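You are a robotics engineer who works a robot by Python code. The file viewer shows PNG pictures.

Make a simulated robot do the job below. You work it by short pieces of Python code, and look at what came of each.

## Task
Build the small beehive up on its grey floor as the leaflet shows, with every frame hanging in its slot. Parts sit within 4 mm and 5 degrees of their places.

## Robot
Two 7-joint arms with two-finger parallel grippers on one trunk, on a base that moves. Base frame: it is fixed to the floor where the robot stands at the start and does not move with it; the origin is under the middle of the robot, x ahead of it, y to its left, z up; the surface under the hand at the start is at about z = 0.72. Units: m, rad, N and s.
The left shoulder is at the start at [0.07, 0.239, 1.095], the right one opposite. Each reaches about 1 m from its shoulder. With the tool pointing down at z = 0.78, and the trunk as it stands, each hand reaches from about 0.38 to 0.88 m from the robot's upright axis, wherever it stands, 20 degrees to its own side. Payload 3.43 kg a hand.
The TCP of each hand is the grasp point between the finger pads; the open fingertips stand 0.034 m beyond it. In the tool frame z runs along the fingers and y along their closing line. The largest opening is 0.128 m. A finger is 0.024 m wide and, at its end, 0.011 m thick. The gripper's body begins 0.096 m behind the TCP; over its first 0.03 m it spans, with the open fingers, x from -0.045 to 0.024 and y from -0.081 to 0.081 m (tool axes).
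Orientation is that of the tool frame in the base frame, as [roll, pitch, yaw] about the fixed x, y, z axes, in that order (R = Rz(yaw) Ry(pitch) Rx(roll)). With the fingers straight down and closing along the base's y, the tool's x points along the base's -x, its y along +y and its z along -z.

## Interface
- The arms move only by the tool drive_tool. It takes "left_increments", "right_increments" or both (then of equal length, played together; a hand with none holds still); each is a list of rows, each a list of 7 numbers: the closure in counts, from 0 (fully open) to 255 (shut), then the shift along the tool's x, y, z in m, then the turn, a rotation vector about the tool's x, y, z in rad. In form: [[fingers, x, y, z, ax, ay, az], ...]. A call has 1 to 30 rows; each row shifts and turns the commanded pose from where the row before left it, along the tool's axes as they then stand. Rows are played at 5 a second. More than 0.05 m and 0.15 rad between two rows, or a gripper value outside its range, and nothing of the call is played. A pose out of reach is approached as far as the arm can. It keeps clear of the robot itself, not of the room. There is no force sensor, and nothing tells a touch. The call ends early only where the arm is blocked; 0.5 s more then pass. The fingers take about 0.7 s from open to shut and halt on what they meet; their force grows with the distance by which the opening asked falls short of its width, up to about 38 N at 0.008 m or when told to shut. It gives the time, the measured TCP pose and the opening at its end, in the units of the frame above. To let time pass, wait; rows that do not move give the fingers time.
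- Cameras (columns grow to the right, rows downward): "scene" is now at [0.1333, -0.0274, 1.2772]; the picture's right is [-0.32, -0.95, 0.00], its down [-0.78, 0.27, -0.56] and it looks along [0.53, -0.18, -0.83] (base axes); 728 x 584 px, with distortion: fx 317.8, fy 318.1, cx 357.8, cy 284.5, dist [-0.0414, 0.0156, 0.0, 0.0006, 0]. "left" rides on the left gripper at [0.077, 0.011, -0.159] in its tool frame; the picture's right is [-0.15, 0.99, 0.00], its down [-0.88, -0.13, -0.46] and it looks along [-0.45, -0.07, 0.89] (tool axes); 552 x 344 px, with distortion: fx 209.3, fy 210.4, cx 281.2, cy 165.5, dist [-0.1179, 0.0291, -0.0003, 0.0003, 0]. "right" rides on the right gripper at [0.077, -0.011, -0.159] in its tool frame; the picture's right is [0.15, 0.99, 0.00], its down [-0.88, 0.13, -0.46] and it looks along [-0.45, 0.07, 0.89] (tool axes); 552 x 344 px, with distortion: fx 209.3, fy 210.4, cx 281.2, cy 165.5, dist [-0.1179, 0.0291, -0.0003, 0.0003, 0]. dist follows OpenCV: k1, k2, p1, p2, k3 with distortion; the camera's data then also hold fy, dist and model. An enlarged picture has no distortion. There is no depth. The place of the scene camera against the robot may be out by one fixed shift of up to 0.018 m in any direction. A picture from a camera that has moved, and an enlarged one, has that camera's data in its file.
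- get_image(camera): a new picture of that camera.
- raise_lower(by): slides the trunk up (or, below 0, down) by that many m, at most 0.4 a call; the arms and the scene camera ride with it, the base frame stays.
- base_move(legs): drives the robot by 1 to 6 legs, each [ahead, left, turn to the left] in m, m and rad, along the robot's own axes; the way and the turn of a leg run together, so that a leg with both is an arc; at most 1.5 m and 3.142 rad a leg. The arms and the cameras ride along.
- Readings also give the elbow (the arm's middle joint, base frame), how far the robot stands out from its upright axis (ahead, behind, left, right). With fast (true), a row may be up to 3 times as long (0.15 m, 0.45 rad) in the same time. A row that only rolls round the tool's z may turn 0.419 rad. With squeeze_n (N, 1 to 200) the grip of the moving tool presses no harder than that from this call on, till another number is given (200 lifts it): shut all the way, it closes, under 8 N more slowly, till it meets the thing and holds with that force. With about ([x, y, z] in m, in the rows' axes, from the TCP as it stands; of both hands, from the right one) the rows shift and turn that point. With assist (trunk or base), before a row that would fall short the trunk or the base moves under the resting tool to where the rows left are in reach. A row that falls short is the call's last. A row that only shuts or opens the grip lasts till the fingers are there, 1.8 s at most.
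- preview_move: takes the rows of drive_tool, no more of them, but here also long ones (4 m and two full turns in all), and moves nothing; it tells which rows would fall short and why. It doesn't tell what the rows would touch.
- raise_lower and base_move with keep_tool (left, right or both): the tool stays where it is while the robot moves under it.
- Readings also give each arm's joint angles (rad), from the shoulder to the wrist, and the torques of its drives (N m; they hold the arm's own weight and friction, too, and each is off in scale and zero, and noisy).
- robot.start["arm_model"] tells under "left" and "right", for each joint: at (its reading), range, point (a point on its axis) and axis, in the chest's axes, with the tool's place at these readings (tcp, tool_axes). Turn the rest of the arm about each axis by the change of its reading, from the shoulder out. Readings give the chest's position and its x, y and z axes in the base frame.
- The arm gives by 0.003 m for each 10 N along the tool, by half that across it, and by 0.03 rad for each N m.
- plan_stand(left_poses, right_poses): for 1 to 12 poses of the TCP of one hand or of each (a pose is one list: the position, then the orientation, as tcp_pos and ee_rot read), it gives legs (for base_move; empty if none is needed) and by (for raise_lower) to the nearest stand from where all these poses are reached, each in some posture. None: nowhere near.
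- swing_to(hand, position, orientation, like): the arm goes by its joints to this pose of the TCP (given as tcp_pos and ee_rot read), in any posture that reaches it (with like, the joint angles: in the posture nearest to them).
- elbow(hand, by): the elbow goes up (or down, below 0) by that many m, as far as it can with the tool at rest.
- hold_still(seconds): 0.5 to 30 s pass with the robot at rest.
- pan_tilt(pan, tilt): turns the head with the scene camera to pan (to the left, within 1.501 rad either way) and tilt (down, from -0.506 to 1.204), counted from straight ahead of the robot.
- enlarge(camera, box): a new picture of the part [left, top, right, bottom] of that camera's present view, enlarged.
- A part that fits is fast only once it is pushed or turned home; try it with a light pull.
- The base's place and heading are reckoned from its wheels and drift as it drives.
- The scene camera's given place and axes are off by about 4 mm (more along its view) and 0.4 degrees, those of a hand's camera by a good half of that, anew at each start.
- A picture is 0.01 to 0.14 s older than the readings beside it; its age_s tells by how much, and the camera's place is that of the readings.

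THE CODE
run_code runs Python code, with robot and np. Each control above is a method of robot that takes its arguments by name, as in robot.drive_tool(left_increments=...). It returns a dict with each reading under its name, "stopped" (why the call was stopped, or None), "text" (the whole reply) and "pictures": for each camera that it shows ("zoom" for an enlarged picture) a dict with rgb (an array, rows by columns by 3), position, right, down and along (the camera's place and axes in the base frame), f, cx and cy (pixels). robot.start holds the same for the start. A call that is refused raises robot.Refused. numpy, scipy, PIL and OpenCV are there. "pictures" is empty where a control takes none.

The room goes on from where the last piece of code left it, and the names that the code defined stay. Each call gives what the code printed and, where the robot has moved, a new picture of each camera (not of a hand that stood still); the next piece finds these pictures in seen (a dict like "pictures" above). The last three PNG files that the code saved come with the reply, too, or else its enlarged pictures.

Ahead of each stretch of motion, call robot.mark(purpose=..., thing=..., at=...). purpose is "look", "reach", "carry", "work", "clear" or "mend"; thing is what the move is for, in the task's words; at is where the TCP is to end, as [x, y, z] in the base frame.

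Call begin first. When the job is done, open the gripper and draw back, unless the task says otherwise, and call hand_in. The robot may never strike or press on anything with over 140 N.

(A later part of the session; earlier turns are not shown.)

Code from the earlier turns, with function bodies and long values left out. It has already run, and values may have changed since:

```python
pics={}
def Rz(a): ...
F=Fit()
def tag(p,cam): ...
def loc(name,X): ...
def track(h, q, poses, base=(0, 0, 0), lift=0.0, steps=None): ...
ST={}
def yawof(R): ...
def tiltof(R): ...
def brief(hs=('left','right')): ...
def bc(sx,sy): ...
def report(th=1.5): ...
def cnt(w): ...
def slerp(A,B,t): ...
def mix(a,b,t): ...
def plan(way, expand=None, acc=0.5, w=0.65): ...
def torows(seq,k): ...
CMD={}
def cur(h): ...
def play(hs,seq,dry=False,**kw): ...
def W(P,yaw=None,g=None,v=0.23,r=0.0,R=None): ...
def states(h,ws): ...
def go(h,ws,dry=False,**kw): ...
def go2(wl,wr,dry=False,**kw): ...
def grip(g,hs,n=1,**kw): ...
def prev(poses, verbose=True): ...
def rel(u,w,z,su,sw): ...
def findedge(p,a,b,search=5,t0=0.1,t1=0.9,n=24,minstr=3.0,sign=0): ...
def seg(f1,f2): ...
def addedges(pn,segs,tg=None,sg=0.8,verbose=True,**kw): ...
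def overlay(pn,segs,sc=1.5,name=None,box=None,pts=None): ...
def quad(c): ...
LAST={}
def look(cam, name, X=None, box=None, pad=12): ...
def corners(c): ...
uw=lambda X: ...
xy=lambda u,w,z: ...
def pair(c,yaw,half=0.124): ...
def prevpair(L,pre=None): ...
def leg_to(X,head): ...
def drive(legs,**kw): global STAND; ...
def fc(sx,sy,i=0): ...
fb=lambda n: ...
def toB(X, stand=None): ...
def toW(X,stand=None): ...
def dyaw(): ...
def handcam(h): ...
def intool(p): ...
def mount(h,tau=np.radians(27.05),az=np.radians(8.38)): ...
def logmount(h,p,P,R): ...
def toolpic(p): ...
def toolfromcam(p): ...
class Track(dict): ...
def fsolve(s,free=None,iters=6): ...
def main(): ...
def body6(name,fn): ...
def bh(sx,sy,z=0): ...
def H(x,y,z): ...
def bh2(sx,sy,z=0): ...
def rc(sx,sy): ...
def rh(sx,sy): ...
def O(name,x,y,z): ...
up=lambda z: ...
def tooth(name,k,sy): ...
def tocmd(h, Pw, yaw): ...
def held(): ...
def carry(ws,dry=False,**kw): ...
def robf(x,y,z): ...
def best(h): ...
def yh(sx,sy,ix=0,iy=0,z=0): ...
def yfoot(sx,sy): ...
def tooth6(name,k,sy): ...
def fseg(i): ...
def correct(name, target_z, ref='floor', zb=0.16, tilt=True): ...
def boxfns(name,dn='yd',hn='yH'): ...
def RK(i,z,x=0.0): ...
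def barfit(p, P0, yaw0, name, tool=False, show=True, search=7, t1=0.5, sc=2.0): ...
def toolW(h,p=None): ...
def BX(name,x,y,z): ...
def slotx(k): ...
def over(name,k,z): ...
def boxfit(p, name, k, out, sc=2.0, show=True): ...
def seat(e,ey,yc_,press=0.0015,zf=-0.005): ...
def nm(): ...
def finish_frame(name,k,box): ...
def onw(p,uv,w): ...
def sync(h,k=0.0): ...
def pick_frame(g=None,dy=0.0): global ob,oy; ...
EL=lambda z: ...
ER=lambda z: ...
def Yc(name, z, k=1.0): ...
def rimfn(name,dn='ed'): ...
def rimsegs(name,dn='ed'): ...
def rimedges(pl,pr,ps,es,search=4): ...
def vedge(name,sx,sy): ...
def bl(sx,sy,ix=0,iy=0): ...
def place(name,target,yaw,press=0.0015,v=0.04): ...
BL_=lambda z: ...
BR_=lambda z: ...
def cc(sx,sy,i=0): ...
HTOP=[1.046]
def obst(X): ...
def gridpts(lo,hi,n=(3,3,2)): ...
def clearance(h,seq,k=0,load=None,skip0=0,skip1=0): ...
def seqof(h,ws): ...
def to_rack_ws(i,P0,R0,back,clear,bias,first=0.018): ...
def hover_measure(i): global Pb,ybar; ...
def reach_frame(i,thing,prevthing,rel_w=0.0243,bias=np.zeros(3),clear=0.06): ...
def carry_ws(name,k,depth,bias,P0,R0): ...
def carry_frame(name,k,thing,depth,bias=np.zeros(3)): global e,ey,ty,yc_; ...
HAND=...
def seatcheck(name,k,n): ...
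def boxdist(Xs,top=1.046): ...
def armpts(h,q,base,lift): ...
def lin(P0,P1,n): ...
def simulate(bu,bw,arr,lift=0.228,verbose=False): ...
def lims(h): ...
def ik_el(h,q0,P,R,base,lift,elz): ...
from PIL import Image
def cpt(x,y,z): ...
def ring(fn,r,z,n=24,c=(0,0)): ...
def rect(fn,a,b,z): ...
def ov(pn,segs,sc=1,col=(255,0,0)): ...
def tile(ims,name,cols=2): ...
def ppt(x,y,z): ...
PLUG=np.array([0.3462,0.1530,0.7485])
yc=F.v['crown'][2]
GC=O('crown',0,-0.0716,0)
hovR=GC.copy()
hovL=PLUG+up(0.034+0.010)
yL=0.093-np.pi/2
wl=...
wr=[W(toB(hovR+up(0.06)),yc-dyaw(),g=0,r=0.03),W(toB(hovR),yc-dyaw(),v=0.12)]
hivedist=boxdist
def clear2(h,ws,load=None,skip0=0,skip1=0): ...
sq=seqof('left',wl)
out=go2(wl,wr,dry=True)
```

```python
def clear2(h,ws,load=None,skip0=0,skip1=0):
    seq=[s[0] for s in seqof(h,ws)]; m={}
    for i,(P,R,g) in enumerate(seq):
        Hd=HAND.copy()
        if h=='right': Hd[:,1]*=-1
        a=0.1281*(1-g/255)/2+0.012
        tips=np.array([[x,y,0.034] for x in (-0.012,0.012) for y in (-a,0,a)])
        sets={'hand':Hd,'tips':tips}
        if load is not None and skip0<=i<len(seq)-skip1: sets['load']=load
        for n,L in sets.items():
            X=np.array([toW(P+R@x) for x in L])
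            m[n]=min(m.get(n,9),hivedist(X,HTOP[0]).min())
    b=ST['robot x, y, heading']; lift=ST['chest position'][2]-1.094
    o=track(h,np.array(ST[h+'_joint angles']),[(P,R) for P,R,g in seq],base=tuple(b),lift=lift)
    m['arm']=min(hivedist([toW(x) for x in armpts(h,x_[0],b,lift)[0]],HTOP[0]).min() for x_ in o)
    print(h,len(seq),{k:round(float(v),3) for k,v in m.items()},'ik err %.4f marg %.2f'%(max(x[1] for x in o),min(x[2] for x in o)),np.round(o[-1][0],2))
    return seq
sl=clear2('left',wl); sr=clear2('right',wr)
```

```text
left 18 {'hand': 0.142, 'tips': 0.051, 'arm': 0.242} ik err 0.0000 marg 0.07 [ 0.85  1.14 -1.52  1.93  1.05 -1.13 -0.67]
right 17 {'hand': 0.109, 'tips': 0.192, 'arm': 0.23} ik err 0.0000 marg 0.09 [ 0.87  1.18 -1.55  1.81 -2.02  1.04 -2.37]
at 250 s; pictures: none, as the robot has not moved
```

```python
wl[0]=W(toB(xy(0.36,-0.06,1.125)),yL-dyaw(),g=cnt(0.032),r=0.08,v=0.25)
robot.mark(purpose='reach',thing='crown board',at=toB(hovR).tolist())
go2(wl,wr)
brief()
for h in ('left','right'): LAST[h]=tag(robot.get_image(camera=h)['pictures'][h],h)
look('right','r107'); look('left','l107'); look('scene','s107')
look('scene','s107_c',box=[440,240,590,370])
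print(toolW('right'),toolW('left'))
sg=ring(cpt,0.016,-0.010)+rect(cpt,0.134,0.126,0)+rect(cpt,0.1405,0.1325,-0.010)
Image.fromarray(ov('r107',sg,2)).save('a.png')
Image.fromarray(ov('s107_c',sg,1.3)).save('b.png')
```

```text
left 21 rows; err [-1.3536 -0.2336 -0.7   ] mm [-0.0014  0.0055 -0.0023] w 0.0313 t 255.6
  right 21 rows; err [ 0.7373  0.9975 -0.6   ] mm [0.0004 0.003  0.0044] w 0.1278 t 255.6
t 255.6 stopped None base [-0.0427, -0.2814, 0.083] chest [-0.0416, -0.2817, 1.3206]
  left [0.3578 0.151  0.8618] yaw -1.4966 tilt [-0.0014  0.0055] w 0.0313 q [1.152, 1.22, -1.735, 2.066, 1.155, -1.162, -0.628] el [0.1329, 0.3647, 1.2479]
  right [ 0.4391 -0.6949  0.7804] yaw 0.0656 tilt [0.0004 0.003 ] w 0.1278 q [1.173, 1.155, -1.943, 1.812, -1.974, 0.918, -2.304] el [0.2496, -0.8779, 1.235]
(array([ 0.4393, -0.6922,  0.7811]), array([[-0.9966, -0.0829, -0.0026],
       [-0.0829,  0.9966, -0.0006],
       [ 0.0026, -0.0004, -1.    ]])) (array([0.3442, 0.1534, 0.8627]), array([[-0.091 ,  0.9958, -0.0051],
       [ 0.9958,  0.091 , -0.0047],
       [-0.0043, -0.0055, -1.    ]]))
at 256 s; pictures: scene, right, left, a.png, b.png
```

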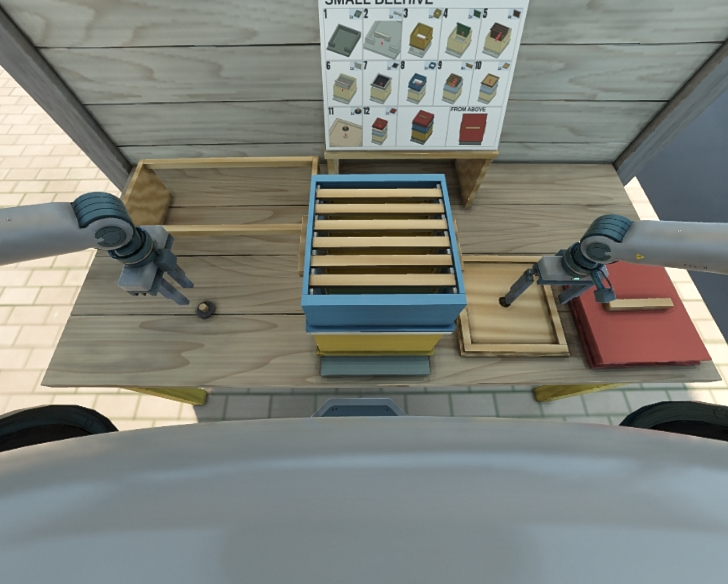

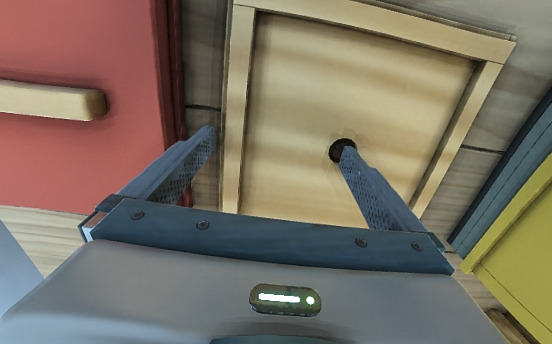

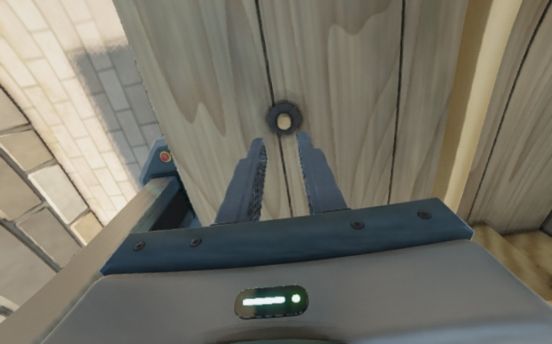

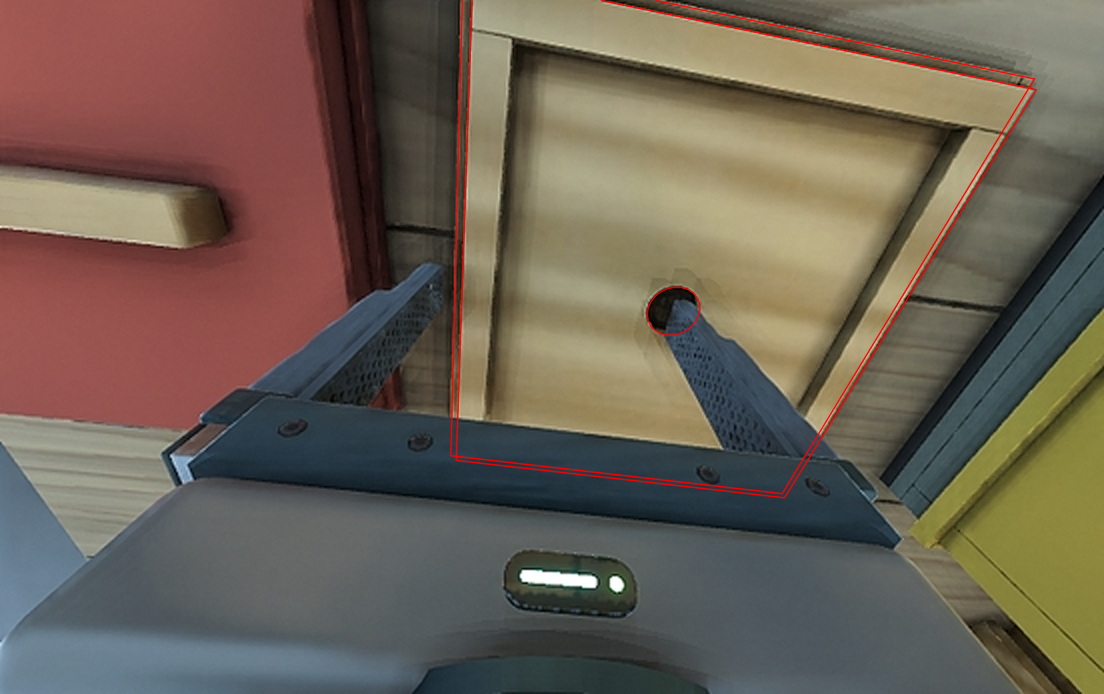

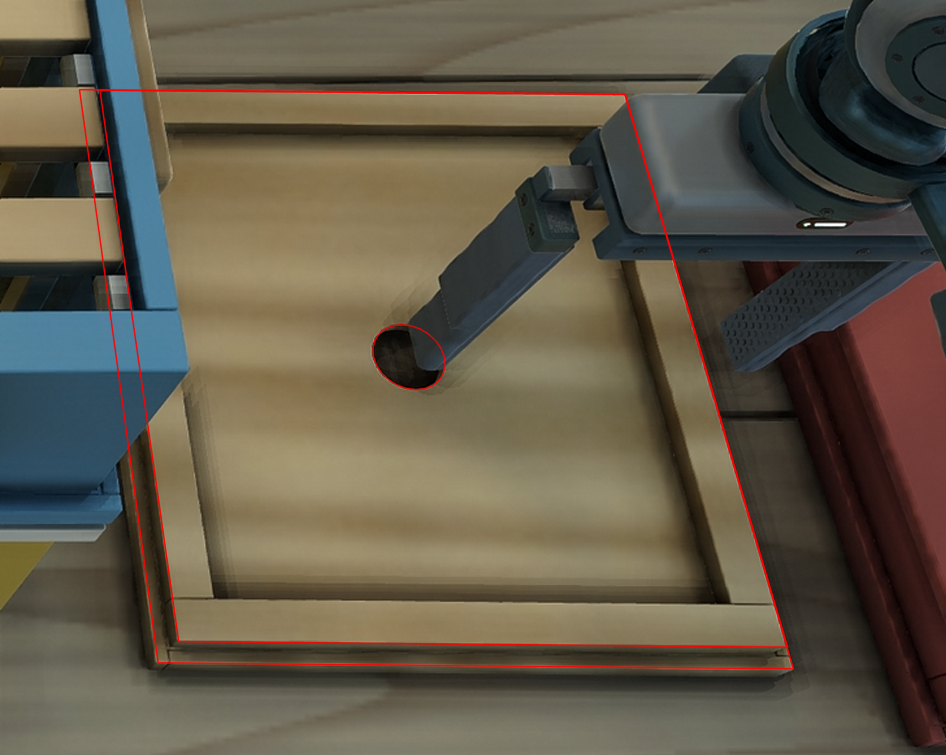

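```python
Pw,Rw=toolW('right')
def tipsegs(Pw,Rw,w,dz=0):
    s=[]
    for sy in (-1,1):
        c=[Pw+Rw@np.array([x,sy*(w/2+t),0.034+dz]) for x,t in ((-0.012,0),(0.012,0),(0.012,0.011),(-0.012,0.011))]
        s+=[(c[i],c[(i+1)%4]) for i in range(4)]
        s+=[(c[i],c[i]-Rw[:,2]*0.03) for i in (0,1)]
    return s
look('right','r107_h',box=[318,125,378,175]); look('right','r107_o',box=[180,105,250,160])
look('scene','s107_h',box=[488,282,528,318]); look('scene','s107_o',box=[545,275,585,311])
sg=ring(cpt,0.016,-0.010)+rect(cpt,0.134,0.126,0)+rect(cpt,0.1405,0.1325,-0.010)+tipsegs(Pw,Rw,0.1278)
tile([ov(n,sg) for n in ['s107_h','s107_o','r107_h','r107_o']],'t.png')
for sy in (-1,1): print(np.round(loc('crown',Pw+Rw@np.array([0,sy*0.0639,0.034]))*1000,1))
```

```text
[   0.2 -135.     3.7]
[-0.5 -7.2  3.6]
at 256 s; pictures: t.png
```

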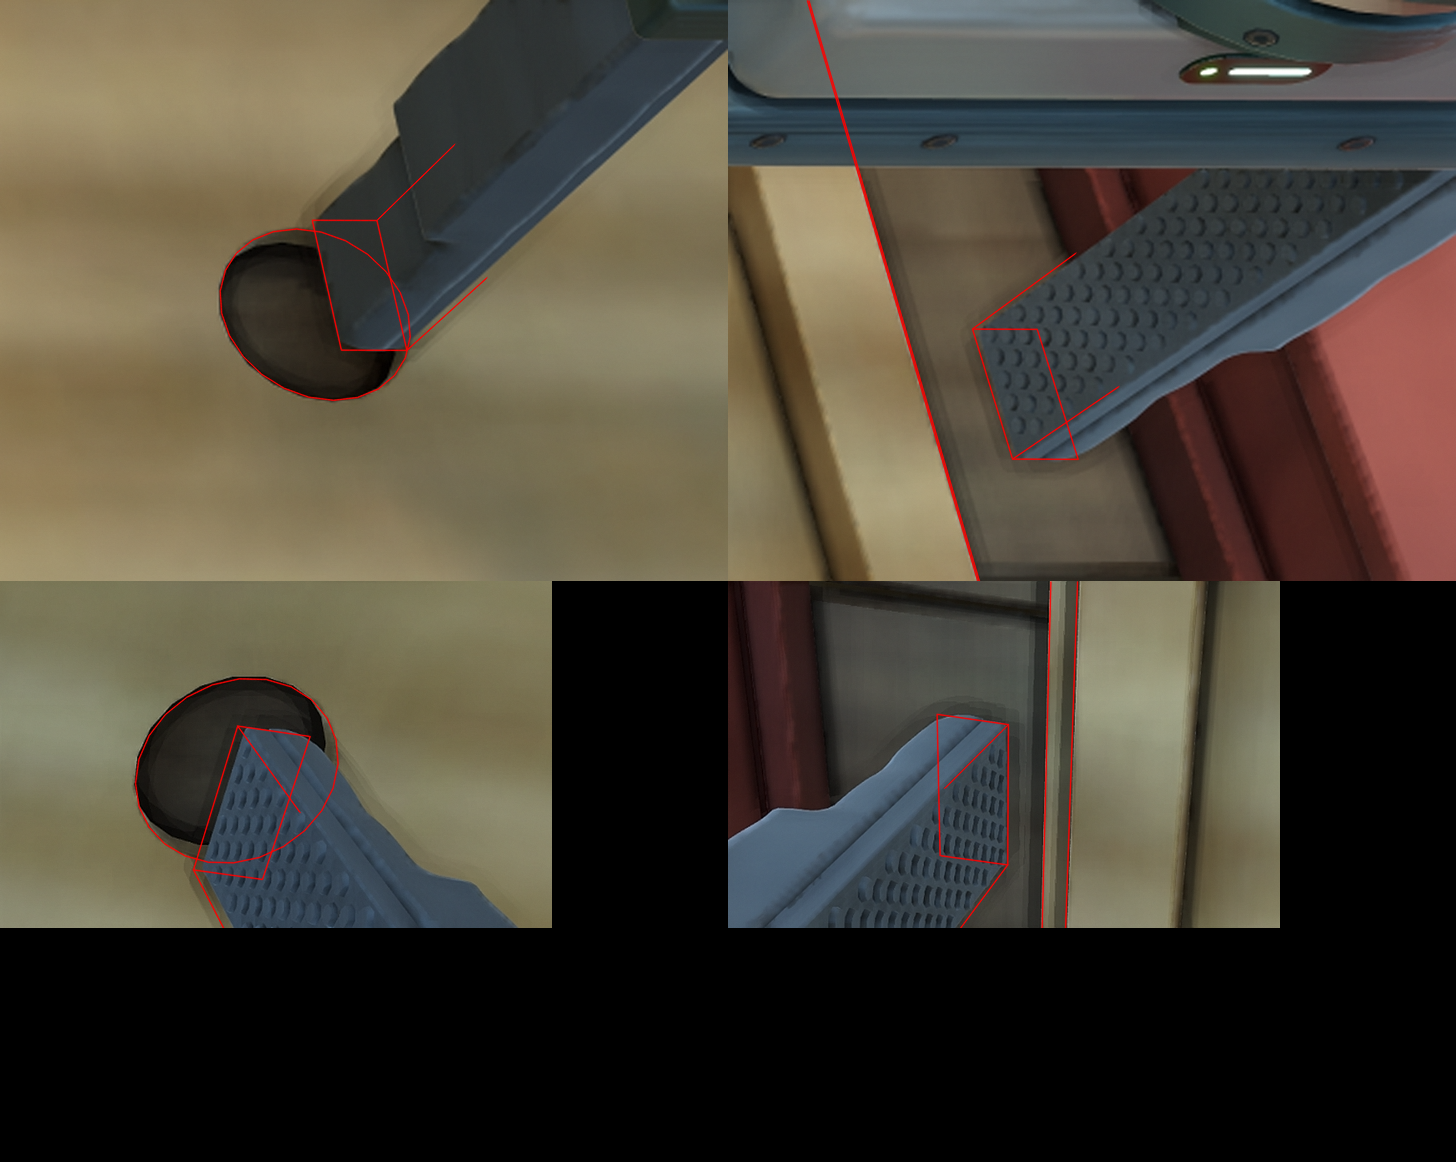

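```python
look('left','l107_p',box=[255,92,315,142]); look('scene','s107_p',box=[180,285,230,330])
K0=PLUG.copy()
sg=ring(ppt,0.009,K0[2])+ring(ppt,0.009,0.7305)+ring(ppt,0.023,0.7305)
tile([ov(n,sg) for n in ['s107_p','l107_p']],'t.png')
```

```text
at 256 s; pictures: t.png
```

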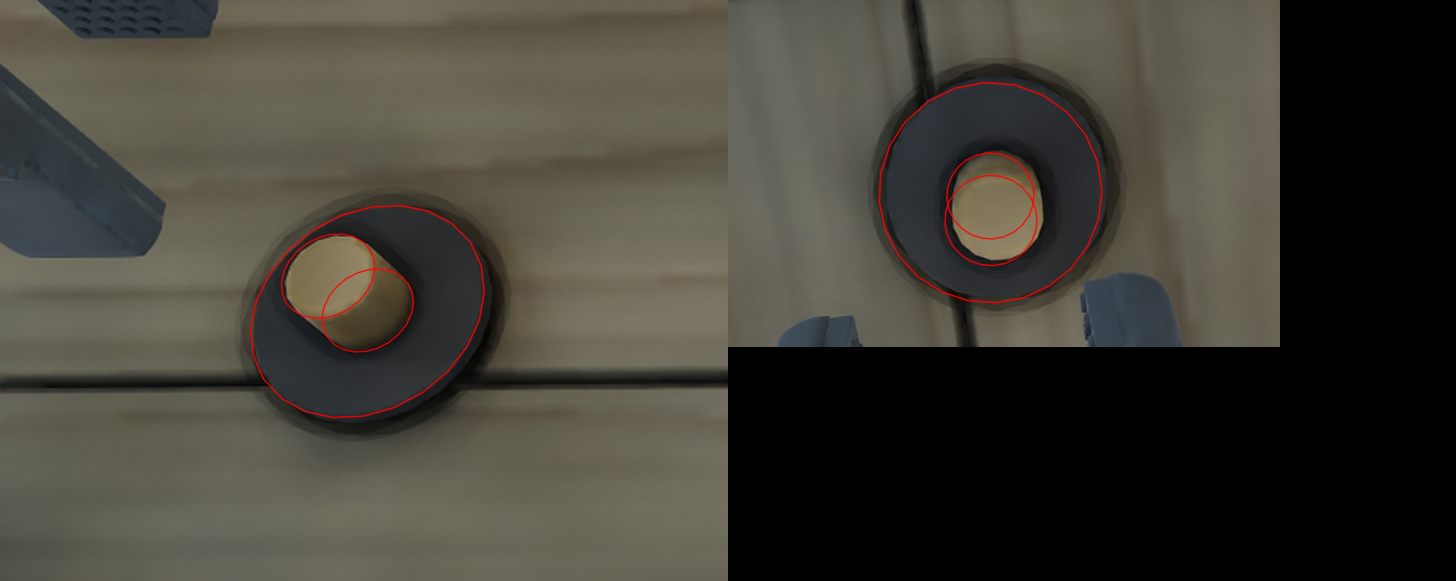

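```python
PLUG=np.array([0.3470,0.1528,0.7485])
sync('left',0.5); sync('right',0.0)
Pr,Rr_=CMD['right']; Pl,Rl_=CMD['left']
GL=PLUG.copy(); GL[2]=0.7682
print(toW(Pr),toW(Pl))
tr=toW(Pr); tr[2]=0.7597; tr+= Rz(yc)@np.array([0.0002,-0.0003,0])
robot.mark(purpose='reach',thing='crown board',at=toB(tr).tolist())
go2([W(toB(GL),R=Rl_,v=0.10)],[W(toB(tr),R=Rr_,v=0.04)])
for h in ('left','right'): LAST[h]=tag(robot.get_image(camera=h)['pictures'][h],h)
Pw,Rw=toolW('right'); print(Pw,toolW('left')[0])
for sy in (-1,1): print(np.round(loc('crown',Pw+Rw@np.array([0,sy*0.0639,0.034]))*1000,1))
look('right','r108_h',box=[318,125,378,175]); look('right','r108_o',box=[180,105,250,160])
look('scene','s108_h',box=[488,282,528,318]); look('scene','s108_p',box=[180,285,230,330])
sg=ring(cpt,0.016,-0.010)+rect(cpt,0.134,0.126,0)+rect(cpt,0.1405,0.1325,-0.010)
tile([ov(n,sg) for n in ['s108_h','s108_p','r108_h','r108_o']],'t.png')
```

```text
[ 0.4393 -0.6922  0.7811] [0.3442 0.1534 0.8627]
  left 6 rows; err [ 0.7498 -0.8204 -0.5   ] mm [-0.0009 -0.0002  0.0006] w 0.0313 t 257.3
  right 6 rows; err [ 0.1148 -0.2106 -0.8   ] mm [ 0.0004  0.003  -0.0009] w 0.1278 t 257.3
[ 0.4407 -0.6932  0.7607] [0.3465 0.1517 0.7677]
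[   1.5 -136.1  -16.9]
[  1.   -8.3 -16.7]
at 257 s; pictures: scene, right, left, t.png
```

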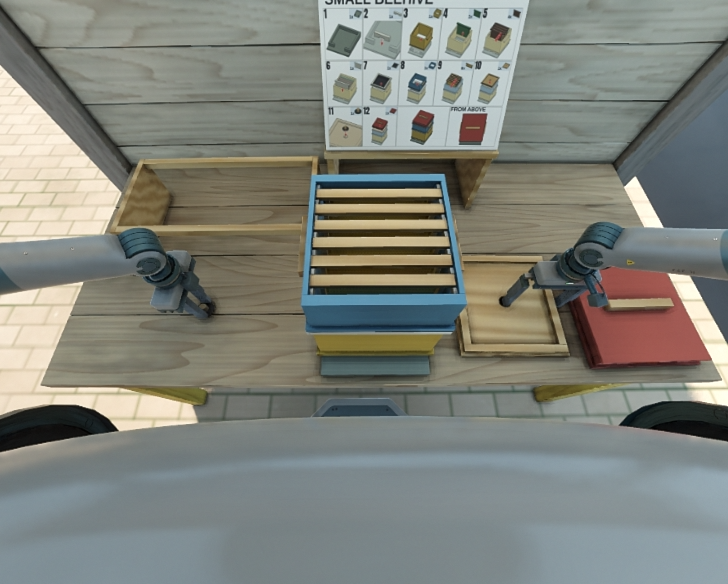

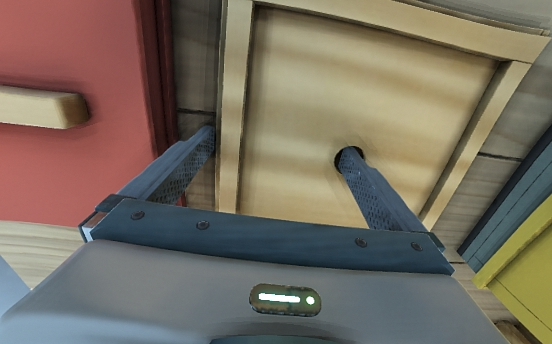

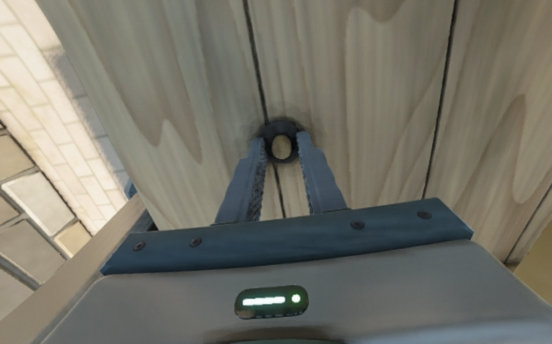

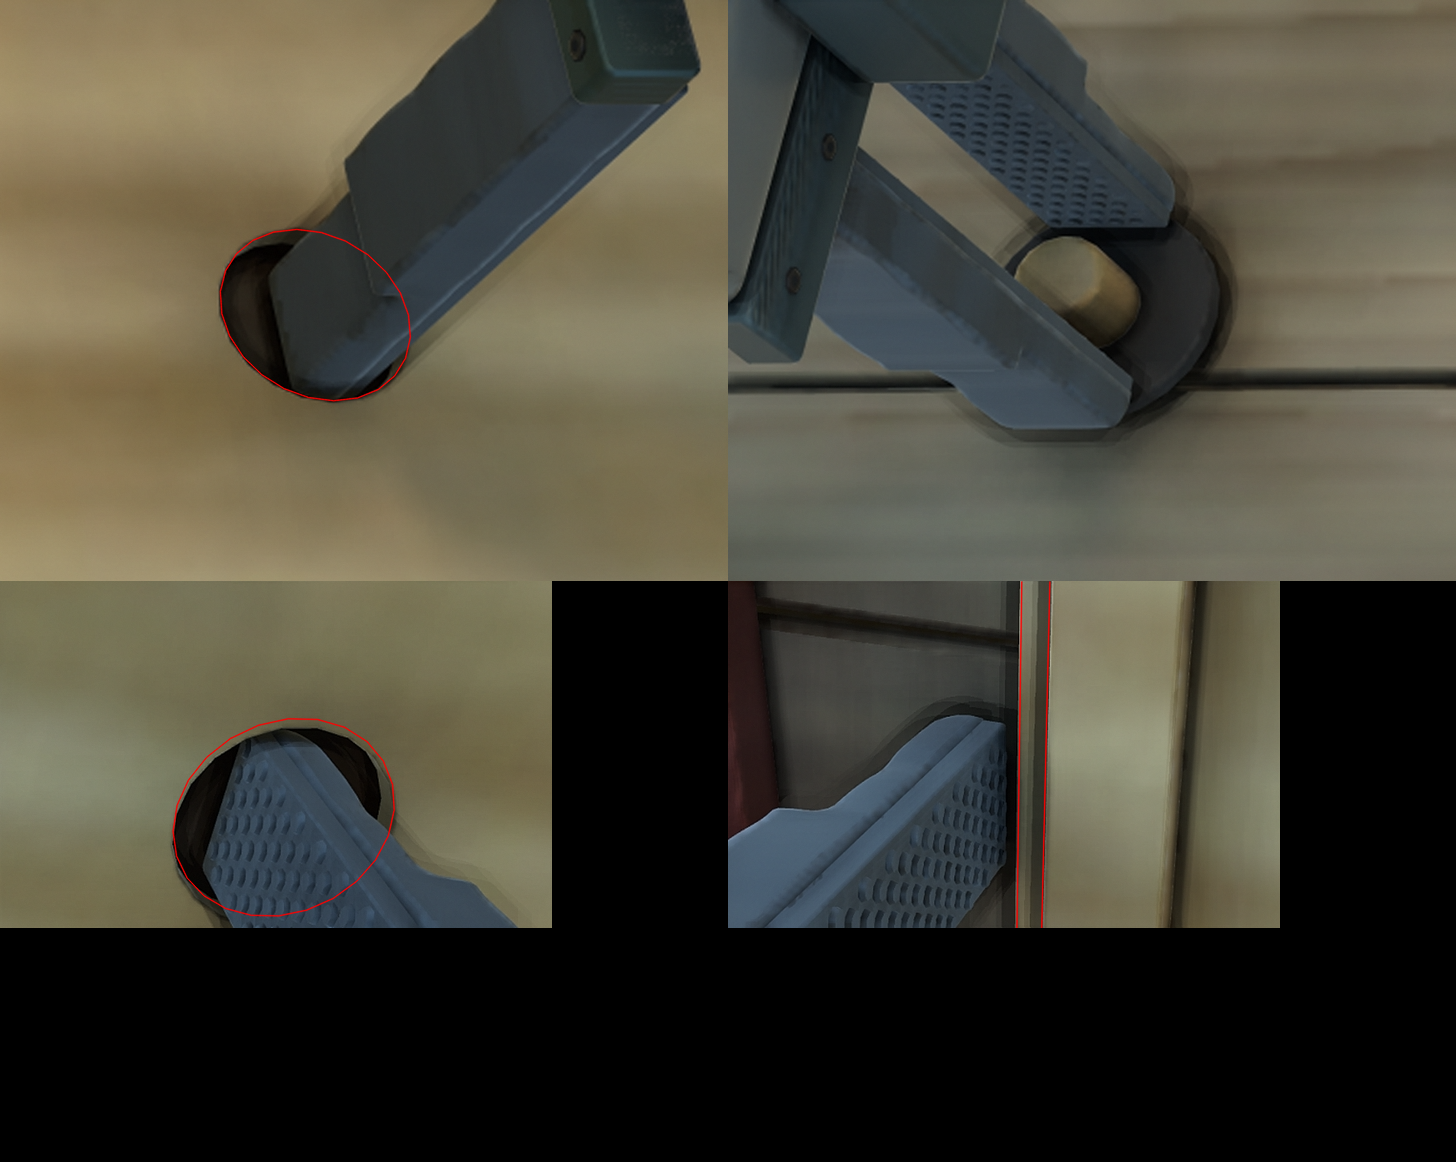

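```python
grip(255,['left','right'],squeeze_n=30)
for h in ('left','right'): LAST[h]=tag(robot.get_image(camera=h)['pictures'][h],h)
brief()
print(toolW('right')[0],toolW('left')[0])
look('right','r109_h',box=[318,125,378,175]); look('right','r109_o',box=[180,105,250,160])
look('scene','s109_h',box=[488,282,528,318]); look('scene','s109_p',box=[180,285,230,330])
look('right','r109')
tile([ov(n,sg) for n in ['s109_h','s109_p','r109_h','r109_o']],'t.png')
```

```text
grip [0.0163, 0.1165] None
t 258.3 stopped None base [-0.0427, -0.2815, 0.083] chest [-0.0415, -0.2818, 1.3206]
  left [0.3613 0.1502 0.7673] yaw -1.4956 tilt [-0.0033  0.0044] w 0.0163 q [1.0, 1.108, -1.763, 1.878, 1.051, -1.009, -0.623] el [0.1616, 0.3422, 1.1982]
  right [ 0.4382 -0.6957  0.7588] yaw 0.0656 tilt [-0.0009  0.005 ] w 0.1165 q [1.134, 1.127, -1.944, 1.766, -1.986, 0.881, -2.302] el [0.258, -0.8755, 1.2233]
[ 0.4403 -0.6929  0.7605] [0.3466 0.1534 0.7686]
at 258 s; pictures: scene, right, left, t.png
```

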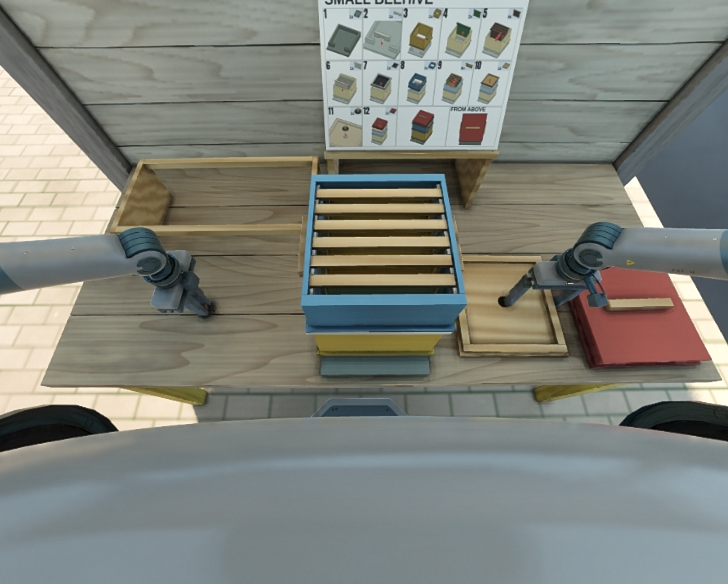

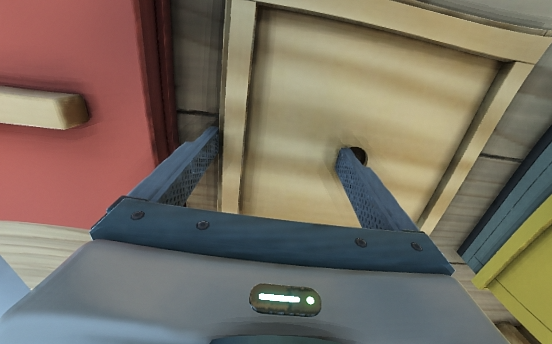

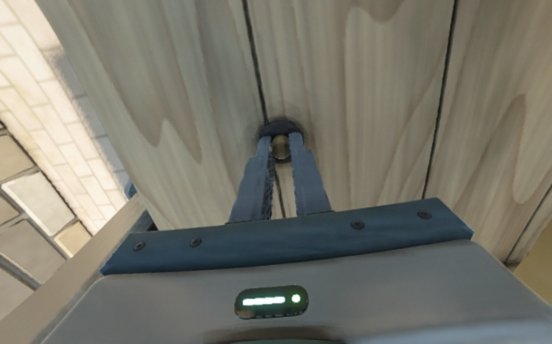

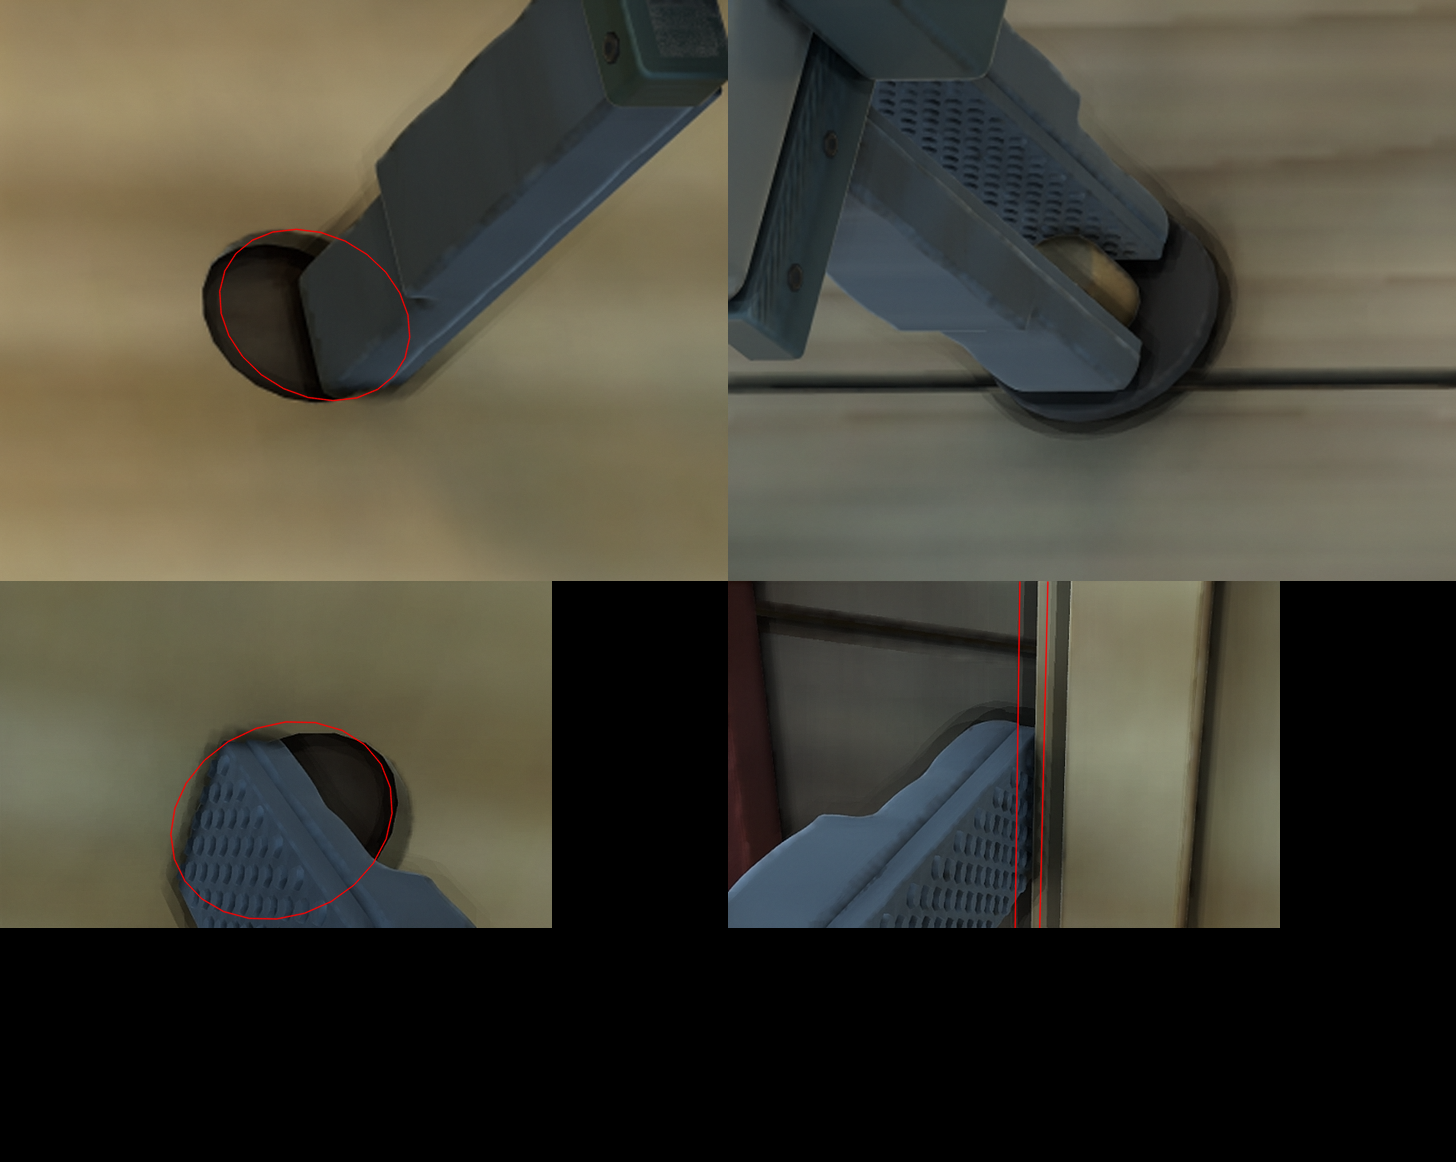

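```python
Pr,Rr_=CMD['right']
TGT=H(0.0003,-0.0745,0); TGT[2]=1.0777
robot.mark(purpose='carry',thing='crown board',at=toB(TGT).tolist())
go('right',[W(Pr+up(0.035),R=Rr_,v=0.08)])
LAST['right']=tag(robot.get_image(camera='right')['pictures']['right'],'right')
brief(('right',))
look('right','r110'); look('scene','s110_c',box=[440,230,600,370])
Pw,Rw=toolW('right')
F.v['crown']
def cheld(x,y,z): return O('crown',x,y+0.003,z)+up(Pw[2]-0.7605)
sg=ring(cheld,0.016,-0.010)+rect(cheld,0.134,0.126,0)+rect(cheld,0.116,0.108,0)+rect(cheld,0.1405,0.1325,-0.010)
Image.fromarray(ov('r110',sg,2)).save('a.png')
Image.fromarray(ov('s110_c',sg,1.3)).save('b.png')
```

```text
right 3 rows; err [ 0.5148 -0.0106 -0.6   ] mm [-0.007   0.0056 -0.0028] w 0.1163 t 259.4
t 259.4 stopped None base [-0.0427, -0.2814, 0.083] chest [-0.0414, -0.2819, 1.3205]
  right [ 0.439  -0.6957  0.7941] yaw 0.0636 tilt [-0.007   0.0056] w 0.1163 q [1.185, 1.173, -1.923, 1.841, -1.97, 0.956, -2.304] el [0.2498, -0.8852, 1.2374]
at 259 s; pictures: scene, right, a.png, b.png
```

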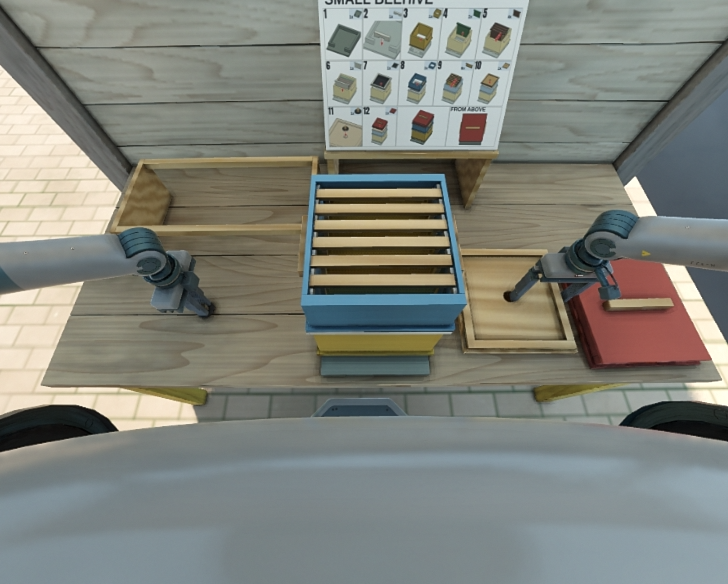

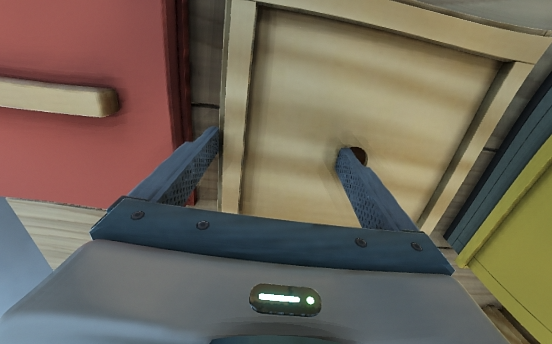

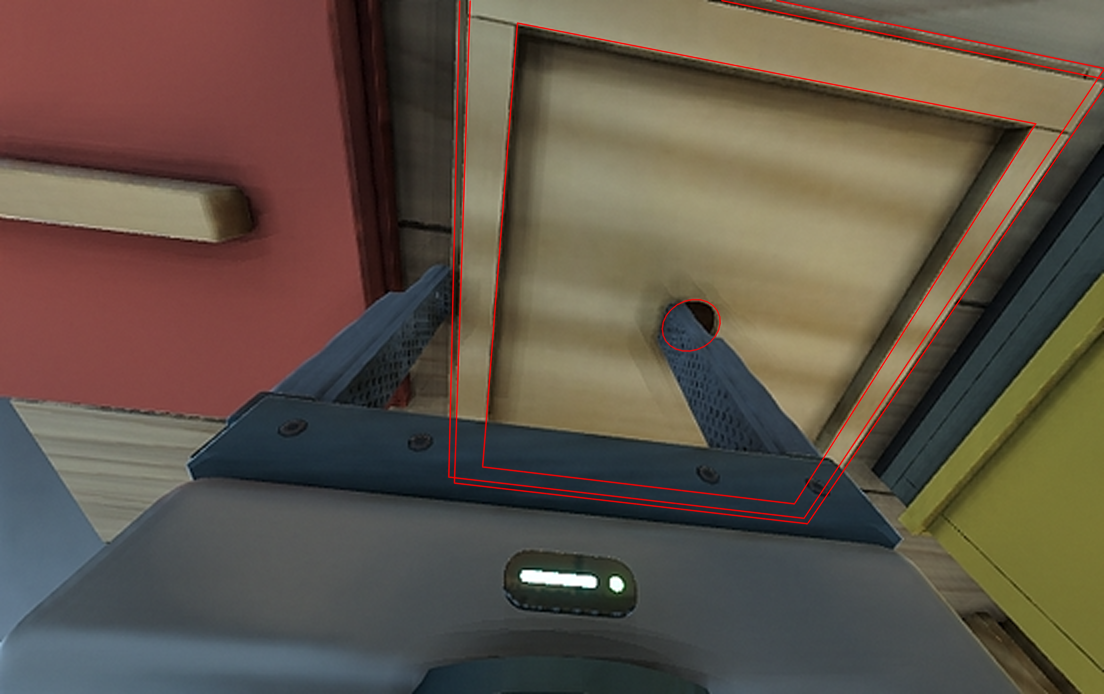

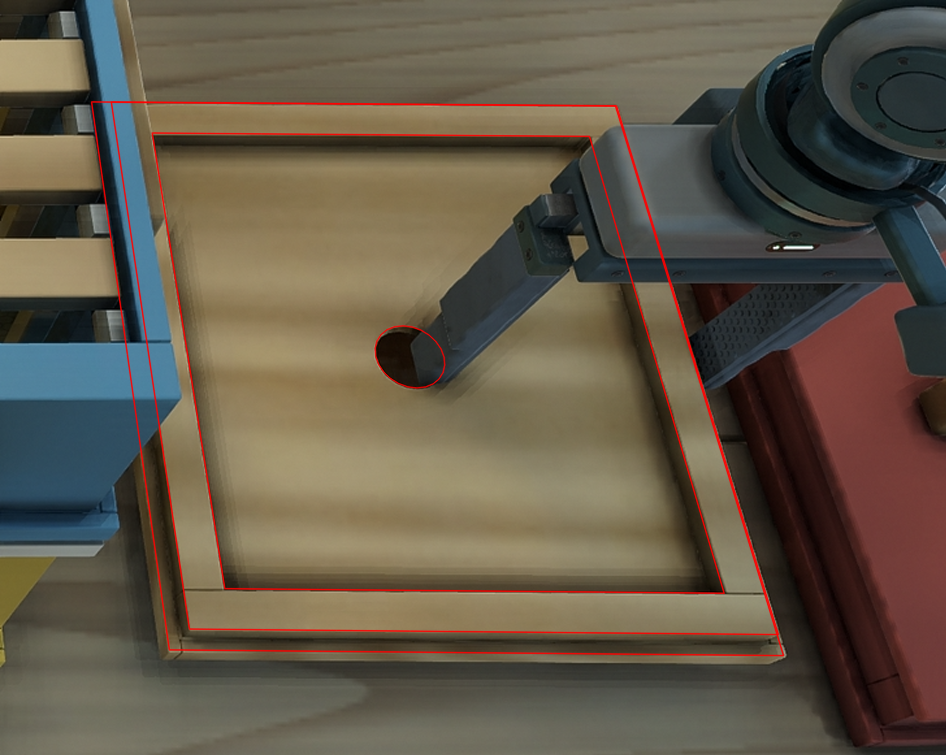

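```python
sync('right',1.0)
Pr,Rr_=CMD['right']; Pl,Rl_=CMD['left']
Pw,Rw=toolW('right')
print('tool yaw in world',yawof(Rw),'crown',yc)
dy=yawof(Rw)-yc
hov=H(0.0003,-0.0747,0); hov[2]=1.096
A=toW(Pr); A[2]=1.122
Bp=hov.copy(); Bp[2]=1.122
yaw_t=0.093+dy
wr=[W(toB(A),yawof(Rr_),r=0.04,v=0.2),W(toB(Bp),yaw_t-dyaw(),r=0.02,v=0.2),W(toB(hov),yaw_t-dyaw(),v=0.08)]
wl=[W(Pl+up(0.08),R=Rl_,r=0.04,v=0.2),W(toB(xy(0.375,0.03,1.07)),yL-dyaw(),r=0.03,v=0.25),W(toB(xy(0.38,-0.01,1.11)),yL-dyaw(),v=0.15)]
load=np.array([[x,0.0745+y,z] for x in np.linspace(-0.141,0.141,5) for y in np.linspace(-0.133,0.133,7) for z in (0.017,0.0405)])
clear2('right',wr,load=load,skip1=3); clear2('left',wl)
go2(wl,wr,dry=True);
```

```text
tool yaw in world 0.08215593735674263 crown 0.07771798453922317
right 20 {'hand': 0.146, 'tips': 0.016, 'load': 0.035, 'arm': 0.231} ik err 0.0000 marg 0.20 [ 1.74  0.58 -1.74  2.26 -1.51  1.42 -1.48]
left 13 {'hand': 0.171, 'tips': 0.157, 'arm': 0.268} ik err 0.0000 marg 0.23 [ 1.64  1.   -1.58  2.28  1.63 -1.58 -0.29]
19 rows: every row is in reach
at 259 s; pictures: scene
```

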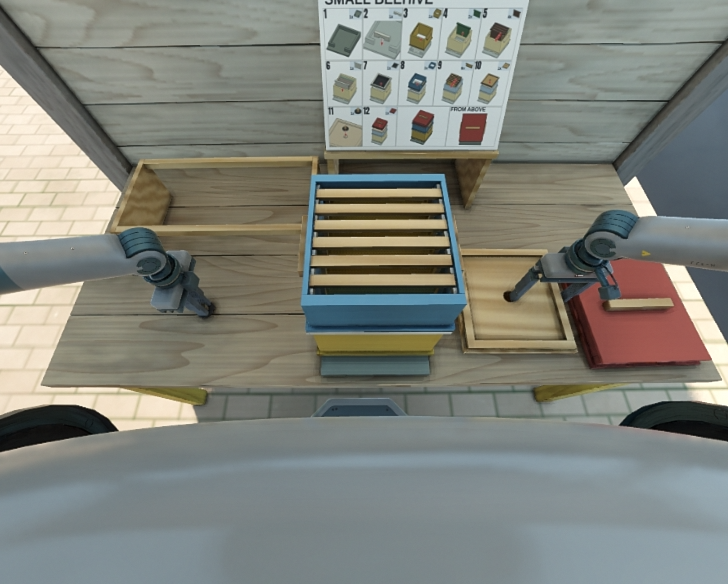

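```python
look('scene','s110_b',box=[290,165,470,320]); look('scene','s110_l',box=[425,60,510,108]); look('scene','s110_m',box=[325,103,500,150])
Image.fromarray(ov('s110_b',[(np.array(a),np.array(b_)) for a,b_ in [rect(lambda x,y,z:O('floor',x+(k-2.5)*0.0357,y,0)*[1,1,0]+up(1.0457-0.0041),0.0105,0.112,0)[i] for k in range(6) for i in range(4)]],1.4)).save('a.png')
tile([pics['s110_l']['rgb'],pics['s110_m']['rgb']],'b.png')
```

```text
at 259 s; pictures: a.png, b.png
```

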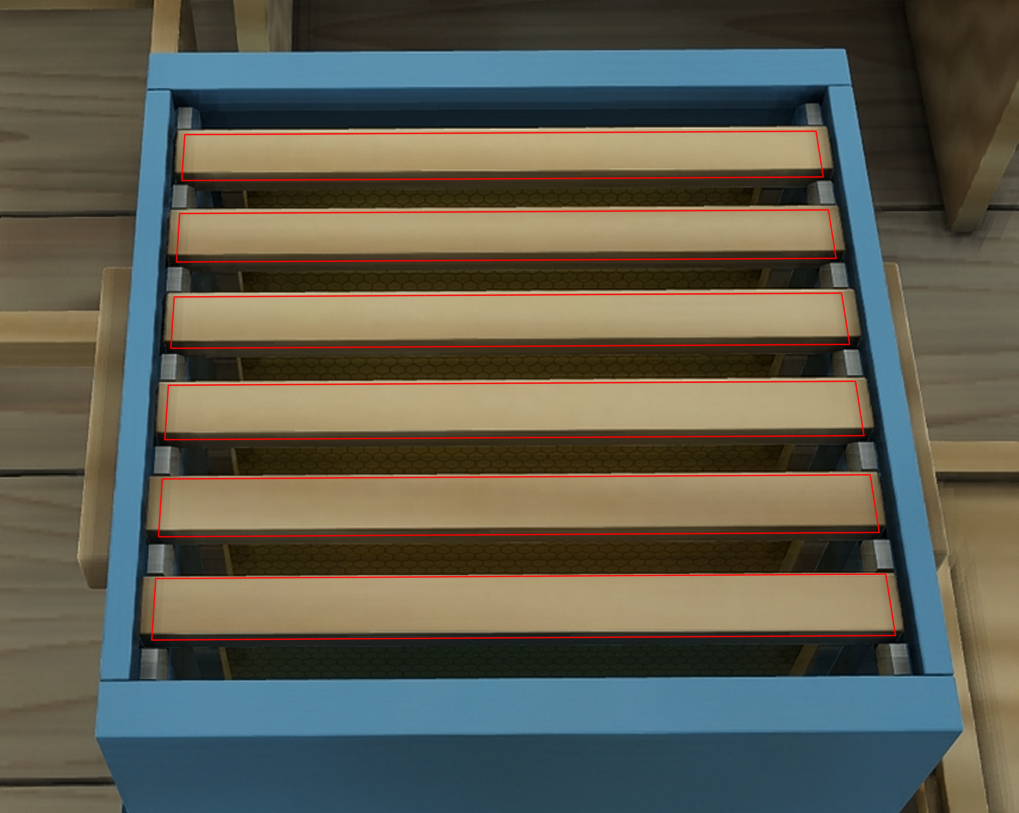

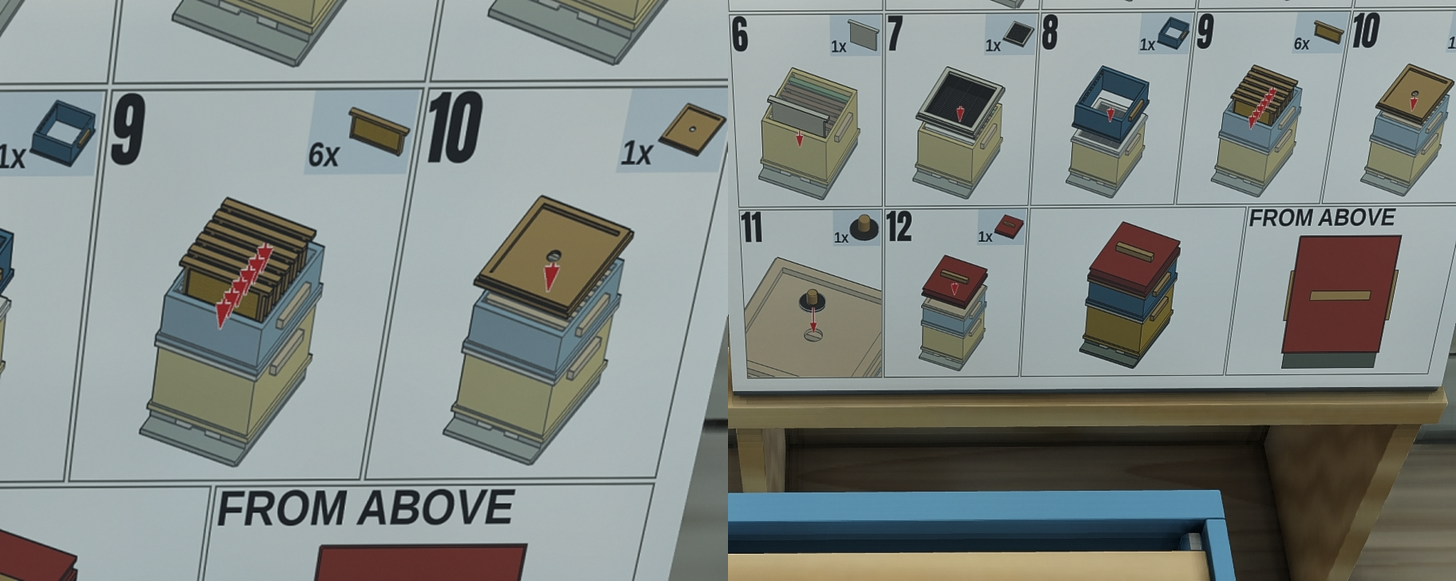

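```python
robot.mark(purpose='carry',thing='crown board',at=toB(TGT).tolist())
go2(wl,wr)
for h in ('left','right'): LAST[h]=tag(robot.get_image(camera=h)['pictures'][h],h)
brief()
look('right','r111'); look('left','l111'); look('scene','s111'); look('scene','s111_c',box=[280,140,490,340])
Pw,Rw=toolW('right'); print(Pw,yawof(Rw),tiltof(Rw))
c0=Pw+Rw@np.array([0,0.0747,0.017])
def cheld(x,y,z): return c0+Rz(yawof(Rw)-dy)@np.array([x,y,z])
sg=ring(cheld,0.016,-0.010)+rect(cheld,0.134,0.126,0)+rect(cheld,0.116,0.108,0)+rect(cheld,0.1405,0.1325,-0.010)
Image.fromarray(ov('r111',sg,2)).save('a.png')
Image.fromarray(ov('s111_c',sg,1.5)).save('b.png')
print(loc('B',c0) if False else c0-H(0,0,0))
```

```text
left 19 rows; err [ 0.4116 -1.2961 -1.7   ] mm [-0.0019 -0.0007  0.0007] w 0.0163 t 264.5
  right 19 rows; err [-2.5409 -1.6214  2.8   ] mm [ 0.0027 -0.0018 -0.0023] w 0.1163 t 264.5
t 264.5 stopped None base [-0.0427, -0.2814, 0.083] chest [-0.0396, -0.2804, 1.3246]
  left [0.3905 0.0225 1.1083] yaw -1.4936 tilt [-0.0019 -0.0007] w 0.0163 q [1.548, 1.004, -1.473, 2.292, 1.611, -1.635, -0.281] el [0.2396, 0.3266, 1.3198]
  right [ 0.4064 -0.358   1.0988] yaw 0.0786 tilt [ 0.0027 -0.0018] w 0.1163 q [1.663, 0.586, -1.642, 2.276, -1.534, 1.504, -1.459] el [0.4353, -0.6973, 1.3549]
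[ 0.4024 -0.3558  1.1008] 0.09505381050876018 [ 0.0024 -0.0057]
[-0.0016 -0.002   1.0839]
at 264 s; pictures: scene, right, left, a.png, b.png
```

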